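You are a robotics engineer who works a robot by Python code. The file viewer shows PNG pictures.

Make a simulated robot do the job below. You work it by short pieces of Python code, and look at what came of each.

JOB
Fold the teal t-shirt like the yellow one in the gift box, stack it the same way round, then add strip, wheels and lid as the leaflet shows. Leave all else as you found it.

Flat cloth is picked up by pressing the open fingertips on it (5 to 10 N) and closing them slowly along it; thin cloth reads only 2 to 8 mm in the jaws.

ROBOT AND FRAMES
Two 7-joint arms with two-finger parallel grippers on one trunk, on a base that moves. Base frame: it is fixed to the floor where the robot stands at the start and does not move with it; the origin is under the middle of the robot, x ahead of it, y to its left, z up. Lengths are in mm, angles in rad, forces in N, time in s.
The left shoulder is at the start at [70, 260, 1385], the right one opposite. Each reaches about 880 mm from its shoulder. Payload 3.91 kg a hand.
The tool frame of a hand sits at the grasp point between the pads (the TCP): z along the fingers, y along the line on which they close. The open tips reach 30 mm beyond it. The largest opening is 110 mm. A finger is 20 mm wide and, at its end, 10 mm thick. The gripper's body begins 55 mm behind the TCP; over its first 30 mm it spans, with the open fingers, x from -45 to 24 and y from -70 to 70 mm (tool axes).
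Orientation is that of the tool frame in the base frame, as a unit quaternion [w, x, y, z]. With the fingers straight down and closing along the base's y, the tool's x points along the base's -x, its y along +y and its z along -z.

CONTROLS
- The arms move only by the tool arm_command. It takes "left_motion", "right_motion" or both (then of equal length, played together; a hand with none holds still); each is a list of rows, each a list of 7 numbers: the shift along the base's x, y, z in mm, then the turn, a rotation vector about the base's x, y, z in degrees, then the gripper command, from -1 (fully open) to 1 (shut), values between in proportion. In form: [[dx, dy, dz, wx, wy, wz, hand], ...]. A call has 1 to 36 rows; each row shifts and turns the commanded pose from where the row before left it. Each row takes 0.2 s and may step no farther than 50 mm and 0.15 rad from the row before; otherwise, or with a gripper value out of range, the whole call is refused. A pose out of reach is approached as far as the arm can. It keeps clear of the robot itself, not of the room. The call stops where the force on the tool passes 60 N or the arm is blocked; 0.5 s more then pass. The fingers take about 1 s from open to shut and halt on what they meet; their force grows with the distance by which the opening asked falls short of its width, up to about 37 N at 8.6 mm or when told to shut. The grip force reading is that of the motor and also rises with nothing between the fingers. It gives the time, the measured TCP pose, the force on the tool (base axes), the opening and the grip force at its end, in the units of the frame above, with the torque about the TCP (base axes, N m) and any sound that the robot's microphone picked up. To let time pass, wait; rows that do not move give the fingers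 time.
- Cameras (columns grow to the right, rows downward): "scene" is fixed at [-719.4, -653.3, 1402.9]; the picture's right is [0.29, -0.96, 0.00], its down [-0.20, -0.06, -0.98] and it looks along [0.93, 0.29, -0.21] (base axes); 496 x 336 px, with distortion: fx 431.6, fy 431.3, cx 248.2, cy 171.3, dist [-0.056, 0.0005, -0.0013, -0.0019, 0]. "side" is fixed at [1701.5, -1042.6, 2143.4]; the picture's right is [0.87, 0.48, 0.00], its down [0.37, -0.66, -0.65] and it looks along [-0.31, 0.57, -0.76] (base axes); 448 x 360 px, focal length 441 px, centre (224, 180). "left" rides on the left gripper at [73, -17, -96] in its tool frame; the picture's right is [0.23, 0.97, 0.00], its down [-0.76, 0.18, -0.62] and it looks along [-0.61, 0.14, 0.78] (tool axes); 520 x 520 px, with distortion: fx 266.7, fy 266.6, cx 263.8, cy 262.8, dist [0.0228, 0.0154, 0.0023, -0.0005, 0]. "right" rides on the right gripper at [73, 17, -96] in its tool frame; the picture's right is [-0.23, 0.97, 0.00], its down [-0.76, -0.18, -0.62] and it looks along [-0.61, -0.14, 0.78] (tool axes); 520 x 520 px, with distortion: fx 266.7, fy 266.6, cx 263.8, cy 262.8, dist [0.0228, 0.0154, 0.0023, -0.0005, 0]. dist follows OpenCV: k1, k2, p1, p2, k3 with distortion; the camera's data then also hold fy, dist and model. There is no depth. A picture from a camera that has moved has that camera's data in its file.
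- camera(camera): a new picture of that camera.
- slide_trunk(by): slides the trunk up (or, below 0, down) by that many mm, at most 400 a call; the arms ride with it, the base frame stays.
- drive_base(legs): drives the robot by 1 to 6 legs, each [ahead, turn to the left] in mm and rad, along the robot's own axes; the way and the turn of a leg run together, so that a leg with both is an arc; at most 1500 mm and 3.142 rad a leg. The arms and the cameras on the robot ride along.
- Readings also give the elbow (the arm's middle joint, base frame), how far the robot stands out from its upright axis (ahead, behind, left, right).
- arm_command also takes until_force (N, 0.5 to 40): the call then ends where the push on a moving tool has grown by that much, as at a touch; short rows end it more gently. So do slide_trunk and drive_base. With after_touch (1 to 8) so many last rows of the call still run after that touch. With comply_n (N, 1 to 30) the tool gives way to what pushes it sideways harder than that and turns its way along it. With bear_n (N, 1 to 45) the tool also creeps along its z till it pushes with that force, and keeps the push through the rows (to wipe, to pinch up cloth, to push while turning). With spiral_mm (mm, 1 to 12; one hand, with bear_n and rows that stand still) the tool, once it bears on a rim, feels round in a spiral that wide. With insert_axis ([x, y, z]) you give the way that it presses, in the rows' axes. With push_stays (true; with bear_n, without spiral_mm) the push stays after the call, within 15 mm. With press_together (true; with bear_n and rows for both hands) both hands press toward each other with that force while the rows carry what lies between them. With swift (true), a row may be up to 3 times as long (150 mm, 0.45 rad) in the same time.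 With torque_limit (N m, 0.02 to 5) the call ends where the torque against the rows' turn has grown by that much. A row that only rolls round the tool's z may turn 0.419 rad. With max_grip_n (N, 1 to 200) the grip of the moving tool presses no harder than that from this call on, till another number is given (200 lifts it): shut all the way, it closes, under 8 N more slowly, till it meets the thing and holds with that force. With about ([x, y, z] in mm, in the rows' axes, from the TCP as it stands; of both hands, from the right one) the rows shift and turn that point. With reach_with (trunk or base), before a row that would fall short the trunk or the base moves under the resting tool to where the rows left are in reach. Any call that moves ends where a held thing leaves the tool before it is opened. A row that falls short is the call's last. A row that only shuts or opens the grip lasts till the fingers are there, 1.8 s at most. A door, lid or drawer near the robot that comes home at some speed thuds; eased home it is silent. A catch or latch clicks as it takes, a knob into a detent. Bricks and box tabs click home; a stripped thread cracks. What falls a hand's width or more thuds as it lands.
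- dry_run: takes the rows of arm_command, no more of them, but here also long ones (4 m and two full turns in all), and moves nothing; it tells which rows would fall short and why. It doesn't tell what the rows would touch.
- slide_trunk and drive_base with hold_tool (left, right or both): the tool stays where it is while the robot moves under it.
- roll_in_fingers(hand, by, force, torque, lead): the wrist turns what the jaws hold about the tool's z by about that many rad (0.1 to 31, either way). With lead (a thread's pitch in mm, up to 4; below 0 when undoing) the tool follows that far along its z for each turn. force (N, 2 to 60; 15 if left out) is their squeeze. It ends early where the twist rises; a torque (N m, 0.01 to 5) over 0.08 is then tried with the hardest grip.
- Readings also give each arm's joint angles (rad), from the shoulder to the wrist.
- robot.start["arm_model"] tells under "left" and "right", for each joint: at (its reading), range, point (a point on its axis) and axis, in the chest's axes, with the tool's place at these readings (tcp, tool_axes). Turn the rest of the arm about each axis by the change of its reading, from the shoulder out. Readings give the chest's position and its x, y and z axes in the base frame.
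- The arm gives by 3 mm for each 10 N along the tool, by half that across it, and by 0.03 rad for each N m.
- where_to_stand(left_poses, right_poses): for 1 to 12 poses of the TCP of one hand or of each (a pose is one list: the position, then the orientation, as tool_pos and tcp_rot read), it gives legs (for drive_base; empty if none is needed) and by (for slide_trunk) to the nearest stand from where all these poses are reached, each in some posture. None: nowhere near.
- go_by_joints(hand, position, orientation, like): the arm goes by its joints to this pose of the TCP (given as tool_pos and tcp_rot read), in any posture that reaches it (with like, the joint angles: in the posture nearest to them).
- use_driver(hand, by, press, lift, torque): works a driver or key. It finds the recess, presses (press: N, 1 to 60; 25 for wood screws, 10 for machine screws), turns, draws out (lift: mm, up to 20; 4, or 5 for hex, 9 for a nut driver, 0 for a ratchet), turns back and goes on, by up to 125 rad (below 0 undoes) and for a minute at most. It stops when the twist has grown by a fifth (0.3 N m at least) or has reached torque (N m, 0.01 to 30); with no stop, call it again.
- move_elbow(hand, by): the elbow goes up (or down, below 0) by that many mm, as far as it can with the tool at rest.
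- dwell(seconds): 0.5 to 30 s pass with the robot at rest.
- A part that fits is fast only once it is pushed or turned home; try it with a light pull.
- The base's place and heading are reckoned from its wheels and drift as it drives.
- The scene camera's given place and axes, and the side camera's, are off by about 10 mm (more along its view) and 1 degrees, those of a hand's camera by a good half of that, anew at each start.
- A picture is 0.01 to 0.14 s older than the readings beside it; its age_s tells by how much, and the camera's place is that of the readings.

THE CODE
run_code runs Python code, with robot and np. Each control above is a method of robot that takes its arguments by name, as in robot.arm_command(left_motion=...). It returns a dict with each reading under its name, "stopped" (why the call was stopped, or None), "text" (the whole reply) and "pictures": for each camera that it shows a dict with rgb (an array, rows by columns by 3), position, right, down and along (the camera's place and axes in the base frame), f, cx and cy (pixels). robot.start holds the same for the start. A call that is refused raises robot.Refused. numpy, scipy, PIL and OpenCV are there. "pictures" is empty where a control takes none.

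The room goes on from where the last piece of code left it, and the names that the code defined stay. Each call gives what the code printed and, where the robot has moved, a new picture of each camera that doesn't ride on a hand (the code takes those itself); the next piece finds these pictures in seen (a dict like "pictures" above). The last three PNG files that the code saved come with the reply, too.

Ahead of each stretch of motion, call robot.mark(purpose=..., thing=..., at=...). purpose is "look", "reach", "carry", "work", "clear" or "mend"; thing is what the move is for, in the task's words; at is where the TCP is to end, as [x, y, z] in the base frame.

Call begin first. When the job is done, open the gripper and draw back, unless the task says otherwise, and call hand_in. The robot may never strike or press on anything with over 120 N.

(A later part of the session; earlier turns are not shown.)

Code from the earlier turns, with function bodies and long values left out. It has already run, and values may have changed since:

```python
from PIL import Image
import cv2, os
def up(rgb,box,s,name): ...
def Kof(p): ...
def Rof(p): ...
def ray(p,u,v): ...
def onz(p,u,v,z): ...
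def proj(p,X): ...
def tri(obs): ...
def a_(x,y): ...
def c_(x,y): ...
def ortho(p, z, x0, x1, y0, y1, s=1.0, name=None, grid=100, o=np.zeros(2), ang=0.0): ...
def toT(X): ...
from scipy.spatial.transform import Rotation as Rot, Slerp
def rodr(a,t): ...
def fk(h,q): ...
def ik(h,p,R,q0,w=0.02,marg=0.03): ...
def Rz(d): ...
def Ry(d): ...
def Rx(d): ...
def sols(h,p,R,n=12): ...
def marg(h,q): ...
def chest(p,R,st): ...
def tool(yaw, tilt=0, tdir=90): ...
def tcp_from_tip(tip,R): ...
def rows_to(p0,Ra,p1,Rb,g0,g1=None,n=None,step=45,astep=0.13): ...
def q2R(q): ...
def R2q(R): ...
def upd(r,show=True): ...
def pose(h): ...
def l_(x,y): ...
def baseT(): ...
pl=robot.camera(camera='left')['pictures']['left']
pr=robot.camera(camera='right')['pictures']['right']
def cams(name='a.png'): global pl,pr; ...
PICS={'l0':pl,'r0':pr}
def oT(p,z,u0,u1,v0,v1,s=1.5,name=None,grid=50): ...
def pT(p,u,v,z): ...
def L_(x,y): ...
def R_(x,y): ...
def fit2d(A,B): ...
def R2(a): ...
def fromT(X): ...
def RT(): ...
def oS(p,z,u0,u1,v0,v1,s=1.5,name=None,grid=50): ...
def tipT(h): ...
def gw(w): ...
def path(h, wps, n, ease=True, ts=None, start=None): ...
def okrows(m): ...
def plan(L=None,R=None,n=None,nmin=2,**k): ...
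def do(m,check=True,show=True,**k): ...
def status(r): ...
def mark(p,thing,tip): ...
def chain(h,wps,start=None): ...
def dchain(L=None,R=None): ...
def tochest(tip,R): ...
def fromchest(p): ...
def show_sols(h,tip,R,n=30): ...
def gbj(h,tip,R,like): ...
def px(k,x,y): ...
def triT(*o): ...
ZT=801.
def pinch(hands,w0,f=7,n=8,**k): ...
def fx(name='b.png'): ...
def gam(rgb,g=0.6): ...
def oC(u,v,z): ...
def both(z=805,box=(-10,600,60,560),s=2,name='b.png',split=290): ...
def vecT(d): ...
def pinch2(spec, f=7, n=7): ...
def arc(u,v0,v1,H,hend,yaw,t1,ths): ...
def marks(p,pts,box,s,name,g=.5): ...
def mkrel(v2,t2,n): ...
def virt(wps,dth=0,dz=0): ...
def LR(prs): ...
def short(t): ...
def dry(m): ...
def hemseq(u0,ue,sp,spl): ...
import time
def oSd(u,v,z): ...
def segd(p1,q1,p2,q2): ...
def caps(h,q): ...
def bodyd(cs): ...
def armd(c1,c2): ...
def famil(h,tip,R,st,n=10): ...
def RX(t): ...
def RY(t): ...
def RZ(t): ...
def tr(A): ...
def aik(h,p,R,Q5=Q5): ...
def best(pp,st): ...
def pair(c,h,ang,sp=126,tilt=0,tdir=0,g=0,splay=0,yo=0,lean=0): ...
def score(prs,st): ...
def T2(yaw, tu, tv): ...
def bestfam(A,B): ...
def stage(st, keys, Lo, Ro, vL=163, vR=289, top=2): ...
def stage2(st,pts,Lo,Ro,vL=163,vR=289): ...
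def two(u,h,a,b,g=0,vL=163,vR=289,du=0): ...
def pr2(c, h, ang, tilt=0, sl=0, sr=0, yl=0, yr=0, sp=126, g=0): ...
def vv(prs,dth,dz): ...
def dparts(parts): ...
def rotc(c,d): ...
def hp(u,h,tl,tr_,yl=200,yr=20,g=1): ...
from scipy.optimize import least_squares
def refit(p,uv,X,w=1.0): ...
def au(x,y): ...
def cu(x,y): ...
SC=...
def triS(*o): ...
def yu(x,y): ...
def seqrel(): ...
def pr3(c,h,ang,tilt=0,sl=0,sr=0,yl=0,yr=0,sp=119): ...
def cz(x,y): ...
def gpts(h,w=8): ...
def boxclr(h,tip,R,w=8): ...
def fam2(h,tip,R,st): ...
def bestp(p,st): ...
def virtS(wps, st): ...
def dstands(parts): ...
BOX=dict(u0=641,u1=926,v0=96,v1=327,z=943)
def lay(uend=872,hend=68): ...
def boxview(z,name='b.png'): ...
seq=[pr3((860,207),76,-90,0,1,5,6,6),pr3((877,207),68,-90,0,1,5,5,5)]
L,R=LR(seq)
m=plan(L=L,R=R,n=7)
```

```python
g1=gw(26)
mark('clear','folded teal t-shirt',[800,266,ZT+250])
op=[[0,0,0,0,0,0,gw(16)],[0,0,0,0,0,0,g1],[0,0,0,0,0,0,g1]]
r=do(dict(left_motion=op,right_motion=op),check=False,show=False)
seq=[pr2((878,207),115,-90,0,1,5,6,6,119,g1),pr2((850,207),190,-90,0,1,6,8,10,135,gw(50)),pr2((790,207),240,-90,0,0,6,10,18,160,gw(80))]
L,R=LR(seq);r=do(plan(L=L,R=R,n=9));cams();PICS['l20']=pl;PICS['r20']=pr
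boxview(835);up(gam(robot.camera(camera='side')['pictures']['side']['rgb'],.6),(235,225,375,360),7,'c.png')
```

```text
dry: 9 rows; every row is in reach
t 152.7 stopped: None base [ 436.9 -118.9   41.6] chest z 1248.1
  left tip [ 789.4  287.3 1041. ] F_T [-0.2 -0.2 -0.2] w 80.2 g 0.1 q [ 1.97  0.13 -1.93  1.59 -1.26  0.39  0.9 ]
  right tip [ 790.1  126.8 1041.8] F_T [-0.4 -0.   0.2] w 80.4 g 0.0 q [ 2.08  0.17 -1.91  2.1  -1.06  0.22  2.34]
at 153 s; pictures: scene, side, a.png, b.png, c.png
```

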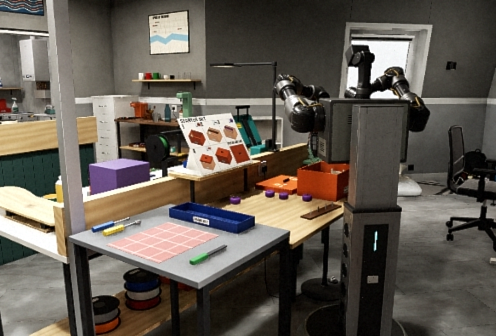

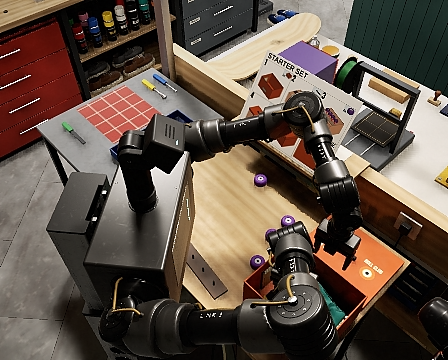

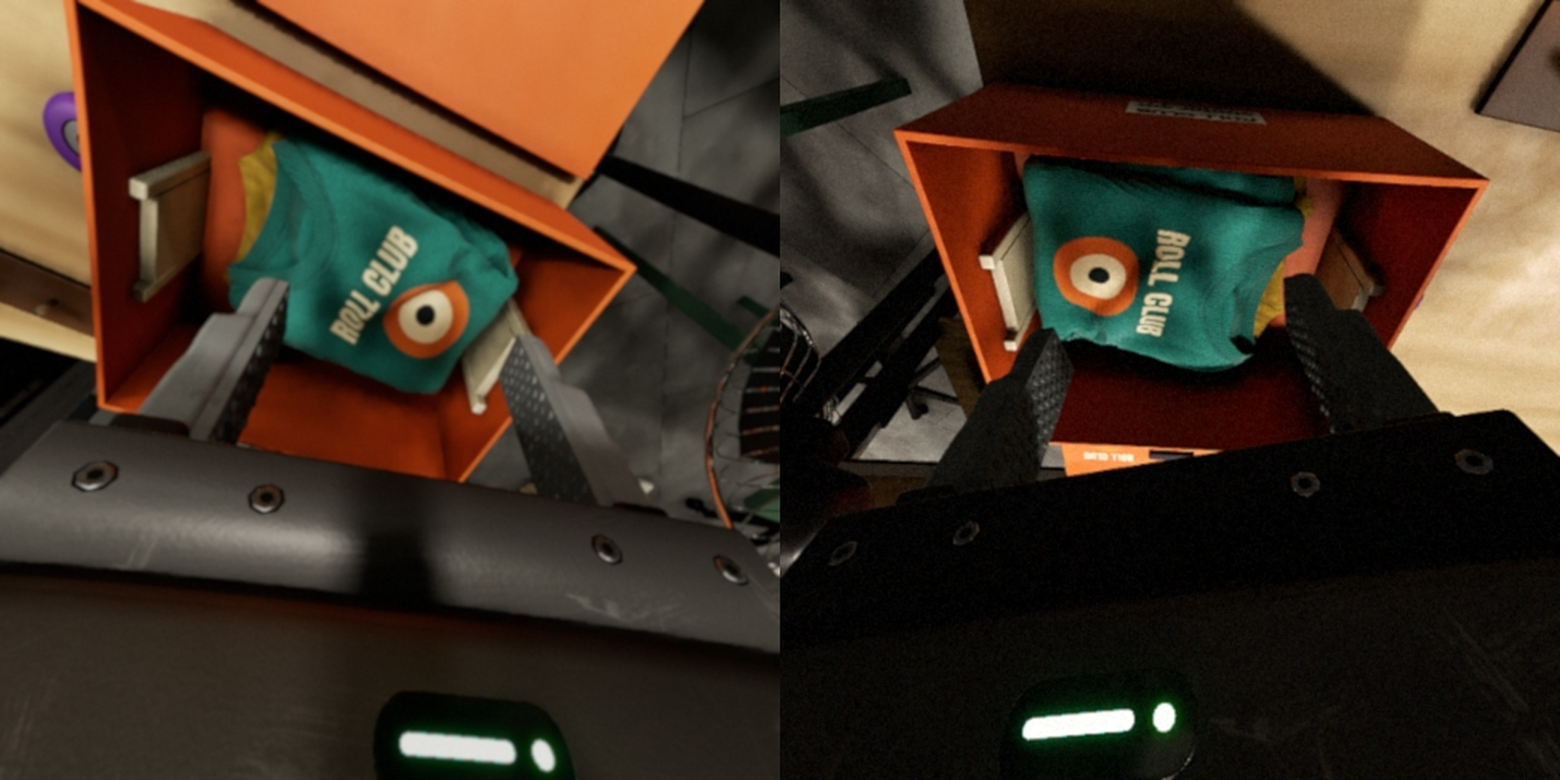

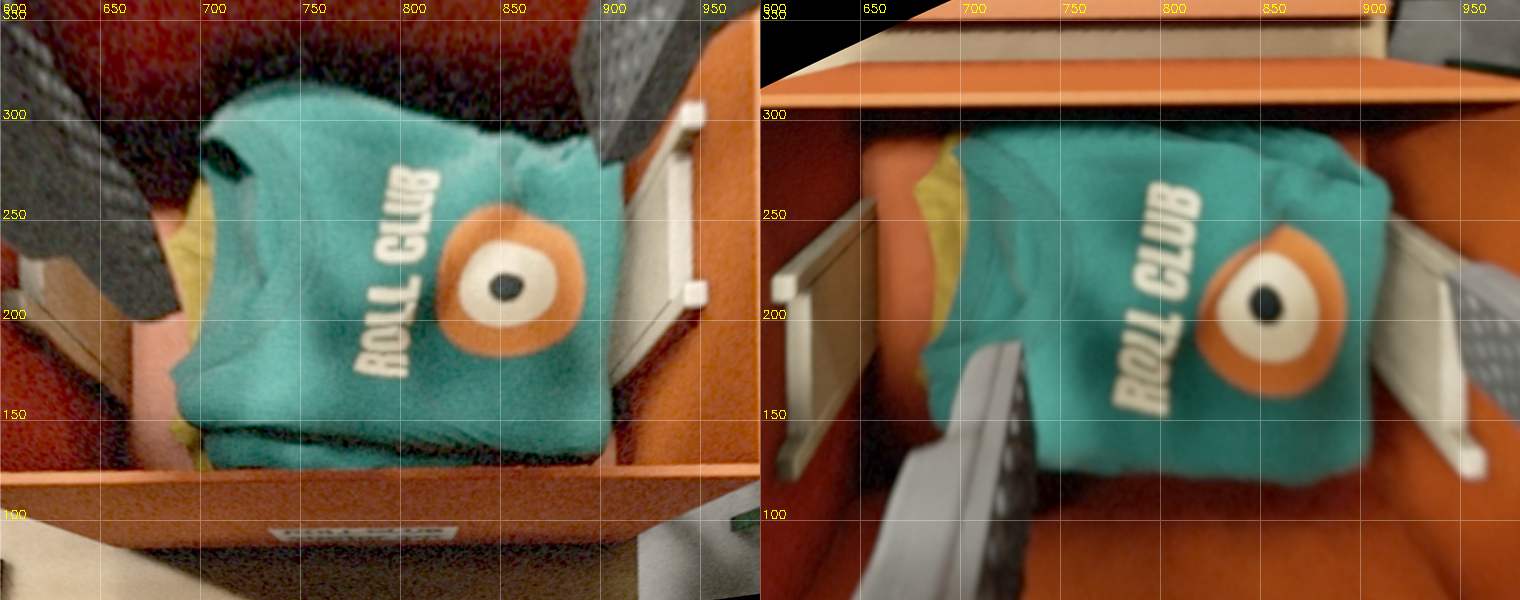

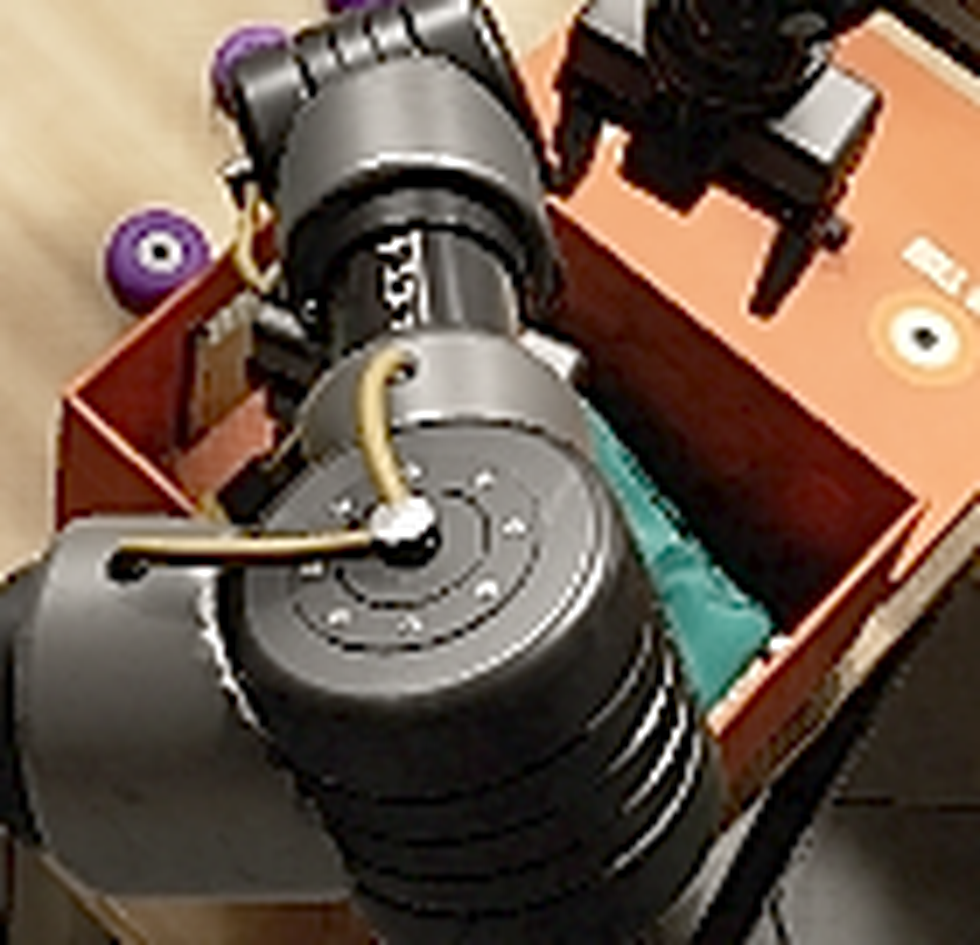

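```python
print('logo',triT(('l20',426,315),('r20',1098,275)))
print('R',triT(('l20',340,337),('r20',1174,234)),'B',triT(('l20',405,235),('r20',1150,333)))
print('near collar tip',triT(('l20',227,270),('r20',1303,246)))
print('yellow far tip',triT(('l20',240,160),('r20',1255,325)))
# plane-sweep height map
def warp(p,z,box=(660,930,100,330),s=1.5):
    g=dict(p);g['rgb']=p['rgb'];return oT(g,z,*box,s,None,0).astype('f4')
zs=np.arange(805,885,1.5);sc=[]
for z in zs:
    A=np.log(cv2.GaussianBlur(warp(pl,z).mean(2),(0,0),1.5)+12);B=np.log(cv2.GaussianBlur(warp(pr,z).mean(2),(0,0),1.5)+12)
    A-=cv2.GaussianBlur(A,(0,0),10);B-=cv2.GaussianBlur(B,(0,0),10);G=lambda x:cv2.GaussianBlur(x,(0,0),11)
    sc.append(G(A*B)/np.sqrt(G(A*A)*G(B*B)+1e-9))
sc=np.array(sc);H=zs[sc.argmax(0)];Cn=sc.max(0)
for v in range(290,120,-20):
    print(v,' '.join(('%4d'%H[int((330-v)*1.5),int((u-660)*1.5)] if Cn[int((330-v)*1.5),int((u-660)*1.5)]>.6 else '   .') for u in range(690,911,20)))
up(gam(pl['rgb'],.7),(120,60,380,290),5,'a.png');up(gam(pr['rgb'],.55),(130,70,400,280),5,'b.png')
```

```text
logo (array([851.6, 211.8, 843.6]), [0.3, 0.3])
R (array([788.5, 166.5, 854.1]), [1.4, 1.6]) B (array([805.5, 267.9, 843.9]), [0.1, 0.1])
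near collar tip (array([680.3, 177.3, 830.5]), [1.0, 0.9])
yellow far tip (array([688.3, 264.4, 824.5]), [13.5, 8.9])
290    .    .  851  854  853  850  845    .  833  829    .    .
270    .    .  853  854    .  842  844  844    .    .    .    .
250    .  814    .    .  845  847  848    .  841  842  851    .
230    .    .    .  844  847  848  851    .  842  844  848  847
210    .    .    .  844  845  848  851  844  844  845  845  842
190  821  824    .  847  835    .  850  850  850  853  847  884
170    .    .    .  880  850  851  853  851  854  854  841  814
150    .    .    .  856  856  853  854  854  854  851  847  833
130    .    .    .    .  856  853  853  853  851  805    .    .
at 153 s; pictures: a.png, b.png
```

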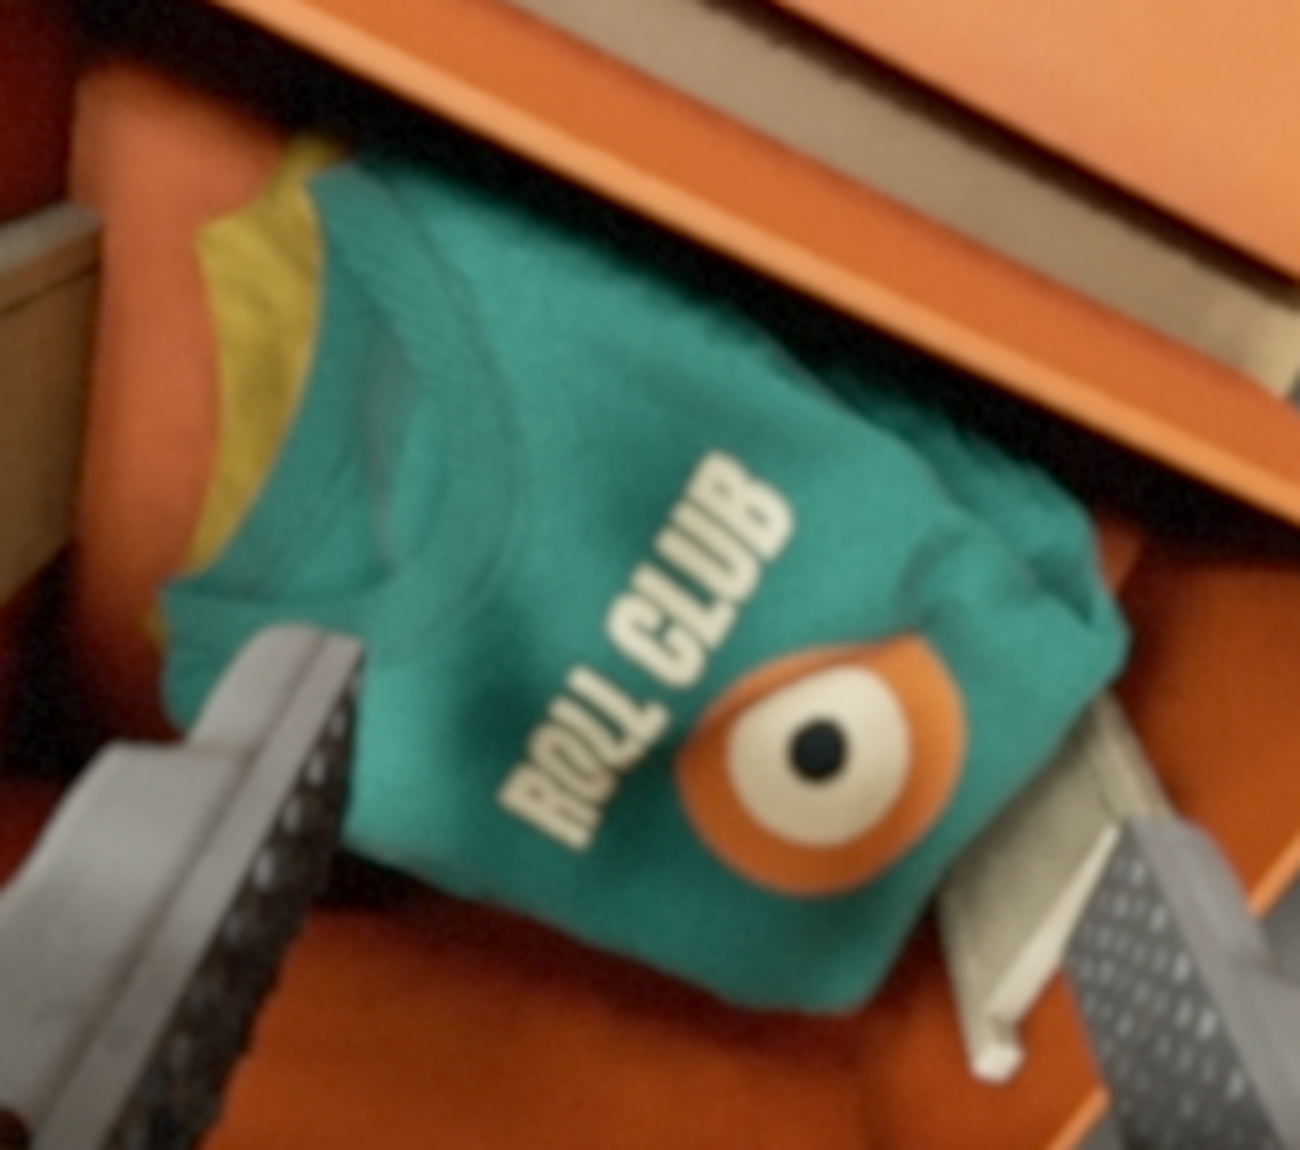

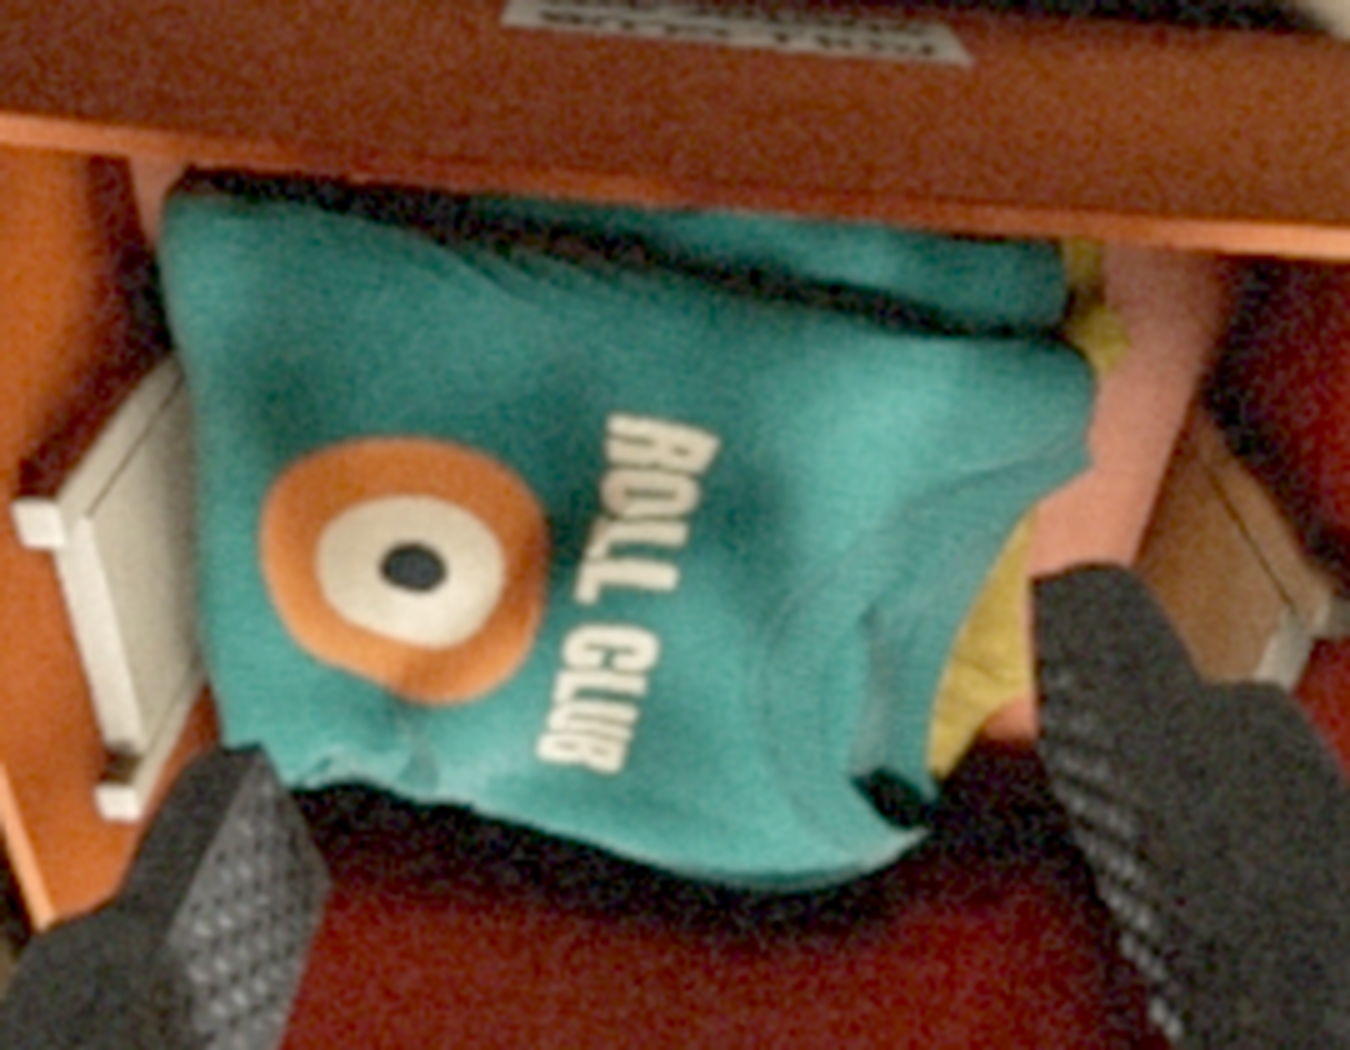

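```python
b=baseT()
print('strip corners',[toT(onz(SC,*au(*a),807)).round(1)[:2].tolist() for a in[(326,447),(376,420),(550,640),(500,675)]])
print('wheels',[toT(onz(SC,*au(*a),829)).round(1)[:2].tolist() for a in[(682,194),(792,361),(731,415),(671,524)]],'lid handle',toT(onz(SC,*au(1032,495),845)).round(1))
def bm(h,tip,R,st,f=fam2):
    Q,C_,rad,mg=f(h,tip,R,st)
    return (round(float(mg.max()),2),Q[mg.argmax()].round(1).tolist()) if len(Q) else (-1,None)
for zc in (1249,1330,1420):
    st=(b[0],b[1],b[2],zc);print(zc)
    for nm,tip in [('strip',(440,85,802)),('strip hi',(440,85,900)),('mid',(600,200,980)),('slot',(783,212,897)),('peg4',(878,212,905)),('w1',(325,505,805)),('w4',(578,226,805)),('lid',(775,490,830))]:
        print('  ',nm,[(y,)+bm('left',tip,tool(y),st) for y in (180,90,0)])
```

```text
strip corners [[300.4, 61.8], [308.7, 113.8], [579.8, 80.2], [574.7, 28.4]]
wheels [[320.8, 503.5], [534.8, 429.7], [537.4, 344.3], [579.5, 223.7]] lid handle [778.2 464.5 845. ]
1249
   strip [(180, -1, None), (90, -1, None), (0, -1, None)]
   strip hi [(180, -1, None), (90, -1, None), (0, -1, None)]
   mid [(180, 0.06, [2.3, -0.0, -2.5, 2.5, -0.5, -0.0, 2.9]), (90, 0.06, [2.3, -0.0, -2.5, 2.5, -0.5, -0.0, 1.4]), (0, 0.06, [2.3, -0.0, -2.5, 2.5, -0.5, -0.0, -0.2])]
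   slot [(180, 0.2, [1.7, 0.0, -1.9, 1.6, -1.2, 0.1, 2.5]), (90, 0.2, [1.7, 0.0, -1.9, 1.6, -1.2, 0.1, 0.9]), (0, 0.2, [1.7, 0.0, -1.9, 1.6, -1.2, 0.1, -0.7])]
   peg4 [(180, -0.07, [1.5, -0.2, -1.7, 1.0, -1.4, 0.0, 2.1]), (90, -0.07, [1.5, -0.2, -1.7, 1.0, -1.4, 0.0, 0.5]), (0, -0.07, [1.5, -0.2, -1.7, 1.0, -1.4, 0.0, -1.1])]
   w1 [(180, 0.43, [1.4, 1.4, -2.0, 1.9, -1.0, -0.2, 1.3]), (90, 0.43, [1.4, 1.4, -2.0, 1.9, -1.0, -0.2, -0.3]), (0, 0.43, [1.4, 1.4, -2.0, 1.9, -1.0, -0.2, -1.9])]
   w4 [(180, 0.28, [1.5, 0.3, -2.1, 2.2, -1.1, -0.4, 2.7]), (90, 0.28, [1.5, 0.3, -2.1, 2.2, -1.1, -0.4, 1.1]), (0, 0.28, [1.5, 0.3, -2.1, 2.2, -1.1, -0.4, -0.5])]
   lid [(180, 0.36, [1.5, 0.2, -2.2, 0.9, -1.0, 0.4, 1.6]), (90, 0.36, [1.5, 0.2, -2.2, 0.9, -1.0, 0.4, 0.1]), (0, 0.36, [1.5, 0.2, -2.2, 0.9, -1.0, 0.4, -1.5])]
1330
   strip [(180, 0.18, [-0.3, 0.5, -1.0, 2.3, 0.1, -1.8, 0.3]), (90, 0.18, [-0.3, 0.5, -1.0, 2.3, 0.1, -1.8, -1.3]), (0, 0.18, [0.2, 0.6, -1.7, 2.3, 0.6, -1.8, -2.8])]
   strip hi [(180, -1, None), (90, -1, None), (0, -1, None)]
   mid [(180, 0.09, [2.0, -0.0, -2.4, 2.4, -0.6, -0.2, 2.9]), (90, 0.14, [2.0, 0.0, -2.4, 2.4, -0.7, -0.2, 1.3]), (0, 0.14, [2.0, 0.0, -2.4, 2.4, -0.7, -0.2, -0.2])]
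   slot [(180, 0.19, [1.4, 0.0, -1.8, 1.5, -1.3, -0.1, 2.3]), (90, 0.19, [1.4, 0.0, -1.8, 1.5, -1.3, -0.1, 0.7]), (0, 0.19, [1.4, 0.0, -1.8, 1.5, -1.3, -0.1, -0.8])]
   peg4 [(180, -0.13, [1.4, -0.2, -1.7, 0.8, -1.4, -0.1, 1.9]), (90, -0.13, [1.4, -0.2, -1.7, 0.8, -1.4, -0.1, 0.4]), (0, -0.13, [1.4, -0.2, -1.7, 0.8, -1.4, -0.1, -1.2])]
   w1 [(180, 0.63, [1.1, 1.3, -1.9, 1.7, -0.8, -0.2, 1.2]), (90, 0.63, [1.1, 1.3, -1.9, 1.7, -0.8, -0.2, -0.4]), (0, 0.63, [1.1, 1.3, -1.9, 1.7, -0.8, -0.2, -1.9])]
   w4 [(180, 0.41, [1.3, 0.3, -2.2, 2.0, -1.0, -0.5, 2.5]), (90, 0.41, [1.3, 0.3, -2.2, 2.0, -1.0, -0.5, 0.9]), (0, 0.41, [1.3, 0.3, -2.2, 2.0, -1.0, -0.5, -0.7])]
   lid [(180, 0.24, [1.3, 0.1, -2.3, 0.5, -1.0, 0.4, 1.5]), (90, 0.24, [1.3, 0.1, -2.3, 0.5, -1.0, 0.4, -0.0]), (0, 0.24, [1.3, 0.1, -2.3, 0.5, -1.0, 0.4, -1.6])]
1420
   strip [(180, 0.51, [-0.2, 0.4, -1.3, 2.0, 1.0, -1.5, -0.4]), (90, 0.51, [-0.2, 0.4, -1.3, 2.0, 1.0, -1.5, -2.0]), (0, 0.35, [0.8, 0.2, -2.2, 2.0, -1.1, -1.0, -0.5])]
   strip hi [(180, 0.14, [-0.3, 0.5, -1.0, 2.4, 0.1, -1.8, 0.3]), (90, 0.14, [-0.3, 0.5, -1.0, 2.4, 0.1, -1.8, -1.3]), (0, 0.14, [-0.3, 0.5, -1.0, 2.4, 0.1, -1.8, -2.8])]
   mid [(180, 0.24, [1.5, 0.2, -2.1, 2.2, -1.2, -0.4, 2.8]), (90, 0.31, [1.5, 0.2, -2.1, 2.2, -1.1, -0.4, 1.2]), (0, 0.31, [1.5, 0.2, -2.1, 2.2, -1.1, -0.4, -0.4])]
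   slot [(180, 0.15, [1.2, 0.0, -1.7, 1.2, -1.3, -0.3, 2.0]), (90, 0.15, [1.2, 0.0, -1.7, 1.2, -1.3, -0.3, 0.5]), (0, 0.15, [1.2, 0.0, -1.7, 1.2, -1.3, -0.3, -1.1])]
   peg4 [(180, -0.29, [1.3, -0.4, -2.3, 0.7, -1.0, 0.3, 2.1]), (90, -0.29, [1.3, -0.4, -2.3, 0.7, -1.0, 0.3, 0.5]), (0, -0.29, [1.3, -0.4, -2.3, 0.7, -1.0, 0.3, -1.1])]
   w1 [(180, 0.78, [0.8, 1.1, -1.8, 1.4, -0.6, -0.2, 1.1]), (90, 0.78, [0.8, 1.1, -1.8, 1.4, -0.6, -0.2, -0.5]), (0, 0.78, [0.8, 1.1, -1.8, 1.4, -0.6, -0.2, -2.1])]
   w4 [(180, 0.51, [1.0, 0.4, -2.0, 1.7, -1.0, -0.6, 2.1]), (90, 0.51, [1.0, 0.4, -2.0, 1.7, -1.0, -0.6, 0.5]), (0, 0.51, [1.0, 0.4, -2.0, 1.7, -1.0, -0.6, -1.0])]
   lid [(180, -1, None), (90, -1, None), (0, -1, None)]
at 153 s; pictures: none, as the robot has not moved
```

```python
t0=time.time()
def hm(h,tips,st):
    # best yaw shared by pick and place
    bst=-1;by=None
    for y in (0,180):
        m_=9
        for tip in tips:
            m_=min(m_,bm(h,tip,tool(y),st)[0])
            if m_<=bst: break
        if m_>bst: bst=m_;by=y
    return bst,by
tasks={'strip':[(783,212,897),(441,71,802),(520,120,980)],'w1':[(321,503,805),(688,212,905),(500,400,975)],'w23':[(878,212,905),(535,430,805),(815,212,975)],'w4':[(580,224,805),(751,212,905),(580,224,975)],'lid':[(778,480,830),(783,212,950),(778,440,1000)]}
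res=[]
for u0 in (450,520,590,660):
  for v0 in (-130,-200,-270):
    if np.hypot(u0-870,v0-15)<320: continue
    for hd in (45,60,75,90,105):
      for zc in (1250,1340):
        st=(u0,v0,hd,zc);o={}
        for k,tp in tasks.items():
            o[k]=max((hm(h,tp,st)[0],h[0]) for h in('left','right'))
            if o[k][0]<-0.05: break
        if len(o)==5: res.append((min(x[0] for x in o.values()),st,o))
res.sort(key=lambda x:-x[0])
for x in res[:10]: print(x)
print(time.time()-t0)
```

```text
0.28080129623413086
at 153 s; pictures: none, as the robot has not moved
```

```python
res=[]
for u0 in (380,450,520,590,660,730):
  for v0 in (-120,-190,-260,-330):
    if np.hypot(u0-870,v0-15)<320: continue
    for hd in (40,50,60,70,80,90,100,110,120):
      for zc in (1170,1260,1350):
        st=(u0,v0,hd,zc);o={k:max((hm(h,tp,st)[0],h[0]) for h in('left','right')) for k,tp in tasks.items()}
        res.append((st,o))
for ks in (['strip'],['w1','w23','w4','lid'],['strip','w1','w23','w4'],['strip','w23','w4','lid'],list(tasks)):
    print(ks)
    for st,o in sorted(res,key=lambda x:-min(x[1][k][0] for k in ks))[:4]: print('  ',st,o)
```

```text
['strip']
   (380, -330, 100, 1350) {'strip': (0.37, 'r'), 'w1': (-1, 'r'), 'w23': (-1, 'r'), 'w4': (0.38, 'r'), 'lid': (-1, 'r')}
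   (590, -330, 120, 1350) {'strip': (0.33, 'r'), 'w1': (-1, 'r'), 'w23': (-1, 'r'), 'w4': (0.38, 'r'), 'lid': (-1, 'r')}
   (450, -330, 110, 1350) {'strip': (0.3, 'r'), 'w1': (-1, 'r'), 'w23': (-1, 'r'), 'w4': (0.36, 'r'), 'lid': (-1, 'r')}
   (520, -330, 110, 1260) {'strip': (0.3, 'r'), 'w1': (-1, 'r'), 'w23': (-1, 'r'), 'w4': (0.33, 'r'), 'lid': (-1, 'r')}
['w1', 'w23', 'w4', 'lid']
   (660, -260, 50, 1350) {'strip': (-1, 'r'), 'w1': (0.27, 'l'), 'w23': (0.42, 'l'), 'w4': (0.1, 'l'), 'lid': (0.18, 'l')}
   (660, -260, 60, 1170) {'strip': (-1, 'r'), 'w1': (0.15, 'l'), 'w23': (0.27, 'l'), 'w4': (0.1, 'l'), 'lid': (0.18, 'l')}
   (590, -260, 50, 1260) {'strip': (-1, 'r'), 'w1': (0.19, 'l'), 'w23': (0.33, 'l'), 'w4': (0.08, 'l'), 'lid': (0.12, 'l')}
   (450, -190, 40, 1260) {'strip': (-1, 'r'), 'w1': (0.23, 'l'), 'w23': (0.13, 'l'), 'w4': (0.07, 'l'), 'lid': (0.21, 'l')}
['strip', 'w1', 'w23', 'w4']
   (450, -330, 40, 1350) {'strip': (0.1, 'l'), 'w1': (0.19, 'l'), 'w23': (0.04, 'l'), 'w4': (0.35, 'l'), 'lid': (-1, 'r')}
   (520, -120, 90, 1350) {'strip': (-0.15, 'r'), 'w1': (-0.52, 'l'), 'w23': (-0.06, 'r'), 'w4': (0.23, 'r'), 'lid': (0.12, 'r')}
   (380, -120, 40, 1170) {'strip': (-1, 'r'), 'w1': (0.23, 'l'), 'w23': (-0.3, 'l'), 'w4': (0.17, 'l'), 'lid': (0.11, 'l')}
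   (380, -120, 40, 1260) {'strip': (-1, 'r'), 'w1': (0.3, 'l'), 'w23': (-1, 'r'), 'w4': (0.19, 'l'), 'lid': (0.07, 'l')}
['strip', 'w23', 'w4', 'lid']
   (520, -260, 110, 1350) {'strip': (0.21, 'r'), 'w1': (-1, 'r'), 'w23': (0.17, 'r'), 'w4': (0.39, 'r'), 'lid': (0.23, 'r')}
   (590, -260, 120, 1350) {'strip': (0.22, 'r'), 'w1': (-1, 'r'), 'w23': (0.13, 'r'), 'w4': (0.29, 'r'), 'lid': (0.18, 'r')}
   (520, -260, 110, 1260) {'strip': (0.13, 'r'), 'w1': (-1, 'r'), 'w23': (0.12, 'r'), 'w4': (0.22, 'r'), 'lid': (0.17, 'r')}
   (450, -260, 100, 1170) {'strip': (0.13, 'r'), 'w1': (-1, 'r'), 'w23': (0.11, 'r'), 'w4': (0.27, 'r'), 'lid': (0.11, 'r')}
['strip', 'w1', 'w23', 'w4', 'lid']
   (520, -120, 90, 1350) {'strip': (-0.15, 'r'), 'w1': (-0.52, 'l'), 'w23': (-0.06, 'r'), 'w4': (0.23, 'r'), 'lid': (0.12, 'r')}
   (380, -120, 40, 1170) {'strip': (-1, 'r'), 'w1': (0.23, 'l'), 'w23': (-0.3, 'l'), 'w4': (0.17, 'l'), 'lid': (0.11, 'l')}
   (380, -120, 40, 1260) {'strip': (-1, 'r'), 'w1': (0.3, 'l'), 'w23': (-1, 'r'), 'w4': (0.19, 'l'), 'lid': (0.07, 'l')}
   (380, -120, 40, 1350) {'strip': (0.03, 'l'), 'w1': (0.3, 'l'), 'w23': (-1, 'r'), 'w4': (0.17, 'l'), 'lid': (-1, 'r')}
at 153 s; pictures: none, as the robot has not moved
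```

```python
tk={'slot':[(783,212,897),(783,212,985)],'w1':[(321,503,805),(688,212,905),(688,212,980)],'w23':[(878,212,905),(535,430,805),(878,212,980)],'w4':[(580,224,805),(590,224,975)],'lid':[(778,480,830),(783,212,955),(778,440,1010),(783,212,1010)]}
res=[]
for u0 in (440,480,520,560):
  for v0 in (-120,-160,-200,-240):
    for hd in (26,32,38,44,50):
      for zc in (1260,1310,1360,1410):
        st=(u0,v0,hd,zc);o={k:hm('left',tp,st)[0] for k,tp in tk.items()};res.append((min(o.values()),st,o))
res.sort(key=lambda x:-x[0])
for x in res[:10]: print(x)
b=baseT()
for back in (0,60,120,180):
  for dh in (0,15,30):
    hd=b[2]+dh;am=np.radians(b[2]+dh/2)
    print(back,dh,[[bm('left',t,tool(y),(b[0]-back*np.cos(am),b[1]-back*np.sin(am),hd,zc))[0] for t in[(441,71,802),(455,90,870),(520,150,985)]] for zc in (1340,1400) for y in (173,-7)])
```

```text
(0.15, (440, -120, 32, 1410), {'slot': 0.39, 'w1': 0.4, 'w23': 0.16, 'w4': 0.15, 'lid': 0.35})
(0.14, (480, -160, 38, 1410), {'slot': 0.41, 'w1': 0.4, 'w23': 0.17, 'w4': 0.18, 'lid': 0.14})
(0.12, (440, -160, 26, 1410), {'slot': 0.43, 'w1': 0.36, 'w23': 0.41, 'w4': 0.12, 'lid': 0.39})
(0.12, (440, -200, 38, 1260), {'slot': 0.42, 'w1': 0.41, 'w23': 0.18, 'w4': 0.12, 'lid': 0.15})
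(0.12, (520, -160, 44, 1410), {'slot': 0.35, 'w1': 0.39, 'w23': 0.12, 'w4': 0.16, 'lid': 0.13})
(0.12, (520, -240, 26, 1410), {'slot': 0.41, 'w1': 0.27, 'w23': 0.43, 'w4': 0.12, 'lid': 0.33})
(0.12, (560, -240, 32, 1410), {'slot': 0.41, 'w1': 0.25, 'w23': 0.43, 'w4': 0.12, 'lid': 0.32})
(0.11, (440, -240, 32, 1260), {'slot': 0.37, 'w1': 0.35, 'w23': 0.35, 'w4': 0.11, 'lid': 0.12})
(0.11, (480, -200, 32, 1410), {'slot': 0.43, 'w1': 0.39, 'w23': 0.41, 'w4': 0.17, 'lid': 0.11})
(0.11, (520, -200, 38, 1410), {'slot': 0.43, 'w1': 0.36, 'w23': 0.35, 'w4': 0.16, 'lid': 0.11})
0 0 [[0.22, -0.36, -1], [0.13, -0.36, -1], [0.44, 0.21, -1], [0.21, -0.32, -0.03]]
0 15 [[0.21, -0.36, 0.06], [0.11, -0.36, 0.06], [0.4, 0.16, 0.14], [0.37, 0.14, 0.14]]
0 30 [[0.16, -0.26, -0.01], [0.16, -0.26, -0.01], [0.36, 0.12, -0.0], [0.35, 0.12, -0.0]]
60 0 [[0.22, -0.17, 0.03], [0.1, -0.17, 0.03], [0.41, 0.17, 0.14], [0.39, 0.27, 0.14]]
60 15 [[0.18, 0.14, 0.24], [0.18, 0.14, 0.24], [0.36, 0.2, 0.25], [0.35, 0.2, 0.25]]
60 30 [[0.14, 0.04, 0.06], [0.14, 0.04, 0.06], [0.33, 0.11, 0.05], [0.33, 0.11, 0.05]]
120 0 [[0.32, 0.2, 0.2], [0.32, 0.21, 0.2], [0.4, 0.35, 0.31], [0.4, 0.35, 0.31]]
120 15 [[0.27, 0.26, 0.29], [0.27, 0.26, 0.29], [0.34, 0.28, 0.29], [0.34, 0.28, 0.29]]
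120 30 [[0.13, 0.11, 0.07], [0.13, 0.11, 0.07], [0.2, 0.12, 0.07], [0.2, 0.12, 0.07]]
180 0 [[0.37, 0.35, 0.41], [0.37, 0.35, 0.41], [0.43, 0.4, 0.42], [0.43, 0.4, 0.42]]
180 15 [[0.31, 0.31, 0.3], [0.31, 0.31, 0.3], [0.35, 0.33, 0.3], [0.35, 0.33, 0.3]]
180 30 [[0.14, 0.12, 0.04], [0.14, 0.12, 0.04], [0.16, 0.12, 0.03], [0.16, 0.12, 0.03]]
at 153 s; pictures: none, as the robot has not moved
```

```python
def blob(p,u,v,r=5,dark=True):
    g=p['rgb'].astype('f4').mean(2);g=cv2.resize(g,None,fx=4,fy=4,interpolation=cv2.INTER_CUBIC)
    if not dark: g=255-g
    x,y=(u+.5)*4-.5,(v+.5)*4-.5;R=int(r*4)
    x0,y0=max(0,int(x)-R),max(0,int(y)-R);w=g[y0:int(y)+R+1,x0:int(x)+R+1]
    yy,xx=np.mgrid[:w.shape[0],:w.shape[1]];near=np.hypot(xx+x0-x,yy+y0-y)<8
    k=np.unravel_index(np.where(near,w,999).argmin(),w.shape);th=(w[k]+np.percentile(w,80))/2
    n,lab=cv2.connectedComponents((w<th).astype('u1'));m=lab==lab[k]
    bad=m[0].any() or m[-1].any() or m[:,0].any() or m[:,-1].any()
    return (xx[m].mean()+x0+.5)/4-.5,(yy[m].mean()+y0+.5)/4-.5,bad
OBS=[]
def add(name,k,x,y,r=None,sig=0.7):
    p,u,v=px(k,x,y)
    if r:
        a,b_,bad=blob(p,u,v,r)
        if not bad and np.hypot(a-u,b_-v)<2.5: u,v,sig=a,b_,0.3
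        else: print('rough',name,k)
    OBS.append((name,k,u,v,sig))
for n,L_o in {'A_w2':[('r0',1111,352,5),('r1',1061,94,12),('r4',960,142,9),('r5',874,177,10),('r6',820,185,9)],
 'A_w3':[('r0',1194,349,5),('r1',1258,24,13),('r4',1100,96,10),('r5',1034,129,14),('r6',901,160,11),('r8',1065,43,10),('r9',955,132,17)],
 'A_w1':[('r2',1392,288,4),('r4',1019,425,3),('r8',852,345,4),('l0',307,81,6),('l5',548,450,3),('l8',588,443,3)],
 'C_w4':[('r15',1410,218,4),('r16',1411,288,5),('r17',1301,264,5),('l16',66,54,10),('l17',232,143,7)],
 'C_w3':[('r15',1392,322,3.5),('r16',1390,399,3.5),('r17',1301,366,3.5)],'C_w2':[('r15',1363,372,3),('r17',1280,414,3)],
 'C_ylogo':[('r15',1166,133,12),('r16',1111,175,15),('r17',980,191,15),('l17',498,339,13)],'C_tlogo':[('l20',426,315,12),('r20',1098,275,12)]}.items():
    for o in L_o: add(n,*o)
for n,L_o in {'A_arm':[('l0',446,58),('l1',438,435)],'A_hem':[('r0',1104,377),('r1',1046,223)],'A_ct':[('l3',627,236),('l4',336,39)],'A_hc':[('r3',851,287),('r4',1077,208)],'A_st':[('l3',579,393),('l4',369,243)],
 'C_nl':[('l15',163,271),('r15',1425,48),('l16',146,386),('r16',1436,100),('r17',1309,104),('l17',210,411),('r20',1488,180),('l20',97,409)],
 'C_fr':[('l15',550,181),('r15',1058,267),('l16',636,263),('r16',984,336),('l17',755,364),('r17',865,400),('l20',636,269)],
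 'C_fl':[('r16',1272,431),('l17',373,54)],'C_nr':[('r20',894,131),('r19',838,383)],
 'C_pRf':[('r15',1073,187),('r16',990,241),('l15',478,231),('l16',531,309),('l17',619,403),('r17',847,292),('r20',1011,346)],
 'C_pRn':[('r15',1065,104),('r16',962,148),('l16',479,359),('l17',552,452),('r20',987,262),('l20',478,408),('l18',562,456),('r18',990,437)],
 'C_lidc':[('l16',583,162),('l17',685,261),('l18',669,137),('l20',580,180),('l19',597,80)]}.items():
    for o in L_o: add(n,*o)
CAL={'l':np.zeros(6),'r':np.zeros(6)}
def fix(p,side,x=None):
    x=CAL[side] if x is None else x;q=dict(p);R=Rof(p);q['position']=np.array(p['position'])+R.T@x[3:];R=Rot.from_rotvec(x[:3]).as_matrix().T@R;q['right'],q['down'],q['along']=R;return q
def bundle(OBS,show=True):
    names=sorted({o[0] for o in OBS});X0=np.array([tri([(PICS[k],u,v) for n2,k,u,v,s in OBS if n2==n])[0] for n in names]);ix={n:i for i,n in enumerate(names)}
    ks=sorted({o[1] for o in OBS});grp={k:[o for o in OBS if o[1]==k] for k in ks}
    def f(x):
        X=x[12:].reshape(-1,3);out=[]
        for k in ks:
            q=fix(PICS[k],k[0],x[:6] if k[0]=='l' else x[6:12]);g=grp[k]
            out.append(((proj(q,X[[ix[o[0]] for o in g]])-[o[2:4] for o in g])/np.array([np.hypot(o[4],.4) for o in g])[:,None]).ravel())
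        return np.r_[np.concatenate(out),x[:3]/.012,x[3:6]/6,x[6:9]/.012,x[9:12]/6]
    s=least_squares(f,np.r_[CAL['l'],CAL['r'],X0.ravel()],loss='soft_l1',f_scale=1.5,x_scale='jac');CAL['l'],CAL['r']=s.x[:6],s.x[6:12]
    cov=np.sqrt(np.diag(np.linalg.inv(s.jac.T@s.jac)));res=f(s.x)[:-12].reshape(-1,2)
    print('left',np.degrees(s.x[:3]).round(2),s.x[3:6].round(1),'+-',np.degrees(cov[:3]).round(2),cov[3:6].round(1));print('right',np.degrees(s.x[6:9]).round(2),s.x[9:12].round(1),'+-',np.degrees(cov[6:9]).round(2),cov[9:12].round(1),'rms',np.sqrt((res**2).mean()).round(2))
    od=[o for k in ks for o in grp[k]];print('worst',[(od[i][0],od[i][1],res[i].round(1).tolist()) for i in np.argsort(-np.linalg.norm(res,axis=1))[:6]])
    PT={n:toT(s.x[12:].reshape(-1,3)[ix[n]]) for n in names}
    if show:
        for n in names: print(n,PT[n].round(1))
    return PT
PT=bundle(OBS)
```

```text
left [ 0.12  0.44 -0.16] [-4.7  1.8 -0.1] +- [0.14 0.17 0.1 ] [1.3 1.  0.6]
right [-0.19  0.16 -0.06] [ 2.3  5.3 -1.4] +- [0.07 0.06 0.07] [0.6 0.7 0.5] rms 7.81
worst [('C_pRn', 'l18', [-68.6, 72.9]), ('C_lidc', 'l16', [-2.7, 2.3]), ('C_lidc', 'l20', [3.0, -0.3]), ('C_fr', 'r16', [-2.7, 0.3]), ('C_pRn', 'l20', [2.5, -0.8]), ('C_nl', 'l16', [-0.8, 2.5])]
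A_arm [216.2 466.3 801.5]
A_ct [ 34.9 275.5 804.2]
A_hc [479.  381.9 812. ]
A_hem [477.8 466.3 801.6]
A_st [133.3 313.6 810.5]
A_w1 [319.  499.6 828.6]
A_w2 [530.1 428.8 828.5]
A_w3 [532.5 343.6 828.3]
C_fl [633.6 324.1 938.1]
C_fr [915.6 328.2 946.1]
C_lidc [909.7 351.8 835.8]
C_nl [637.5  95.9 944.9]
C_nr [920.1  99.8 945.7]
C_pRf [909.9 249.5 911.3]
C_pRn [911.9 180.  909.3]
C_tlogo [847.  213.2 852.2]
C_w2 [528.6 430.7 828.9]
C_w3 [531.2 345.2 829. ]
C_w4 [572.6 228.2 829.3]
C_ylogo [844.1 209.3 816.5]
at 153 s; pictures: none, as the robot has not moved
```

```python
import inspect
OBS=[o for o in OBS if not (o[0]=='C_pRn' and o[1]=='l18')]
PT=bundle(OBS)
cams();s_,c_=fx()
Image.fromarray(s_['rgb']).resize((1344,1080),Image.LANCZOS).save('c.png')
print(BOX)
```

```text
left [ 0.04  0.21 -0.22] [-3.   1.3 -0.2] +- [0.14 0.17 0.1 ] [1.3 1.  0.6]
right [-0.17  0.15 -0.07] [ 2.4  5.5 -1.3] +- [0.07 0.06 0.07] [0.6 0.7 0.5] rms 0.78
worst [('C_lidc', 'l20', [3.9, -0.7]), ('C_fr', 'r16', [-2.8, 0.2]), ('C_nl', 'l20', [1.7, -2.1]), ('C_lidc', 'l16', [-2.2, 1.5]), ('C_nl', 'l16', [-0.9, 2.4]), ('C_pRf', 'r16', [-0.9, 1.6])]
A_arm [216.  466.6 801.6]
A_ct [ 34.8 276.1 804.4]
A_hc [478.9 382.  812. ]
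A_hem [477.6 466.4 801.5]
A_st [133.1 314.  810.6]
A_w1 [318.9 499.6 828.7]
A_w2 [529.9 428.8 828.5]
A_w3 [532.3 343.6 828.3]
C_fl [634.3 324.6 938.1]
C_fr [915.7 328.3 946.1]
C_lidc [911.2 352.2 834.1]
C_nl [637.5  96.1 945.1]
C_nr [920.  100.  945.8]
C_pRf [909.7 249.6 911.5]
C_pRn [910.4 179.1 911.3]
C_tlogo [847.1 213.3 852.4]
C_w2 [528.7 430.6 829. ]
C_w3 [531.3 345.2 829.1]
C_w4 [572.7 228.4 829.1]
C_ylogo [844.  209.3 816.8]
{'u0': 641, 'u1': 926, 'v0': 96, 'v1': 327, 'z': 943}
at 153 s; pictures: a.png, b.png, c.png
```

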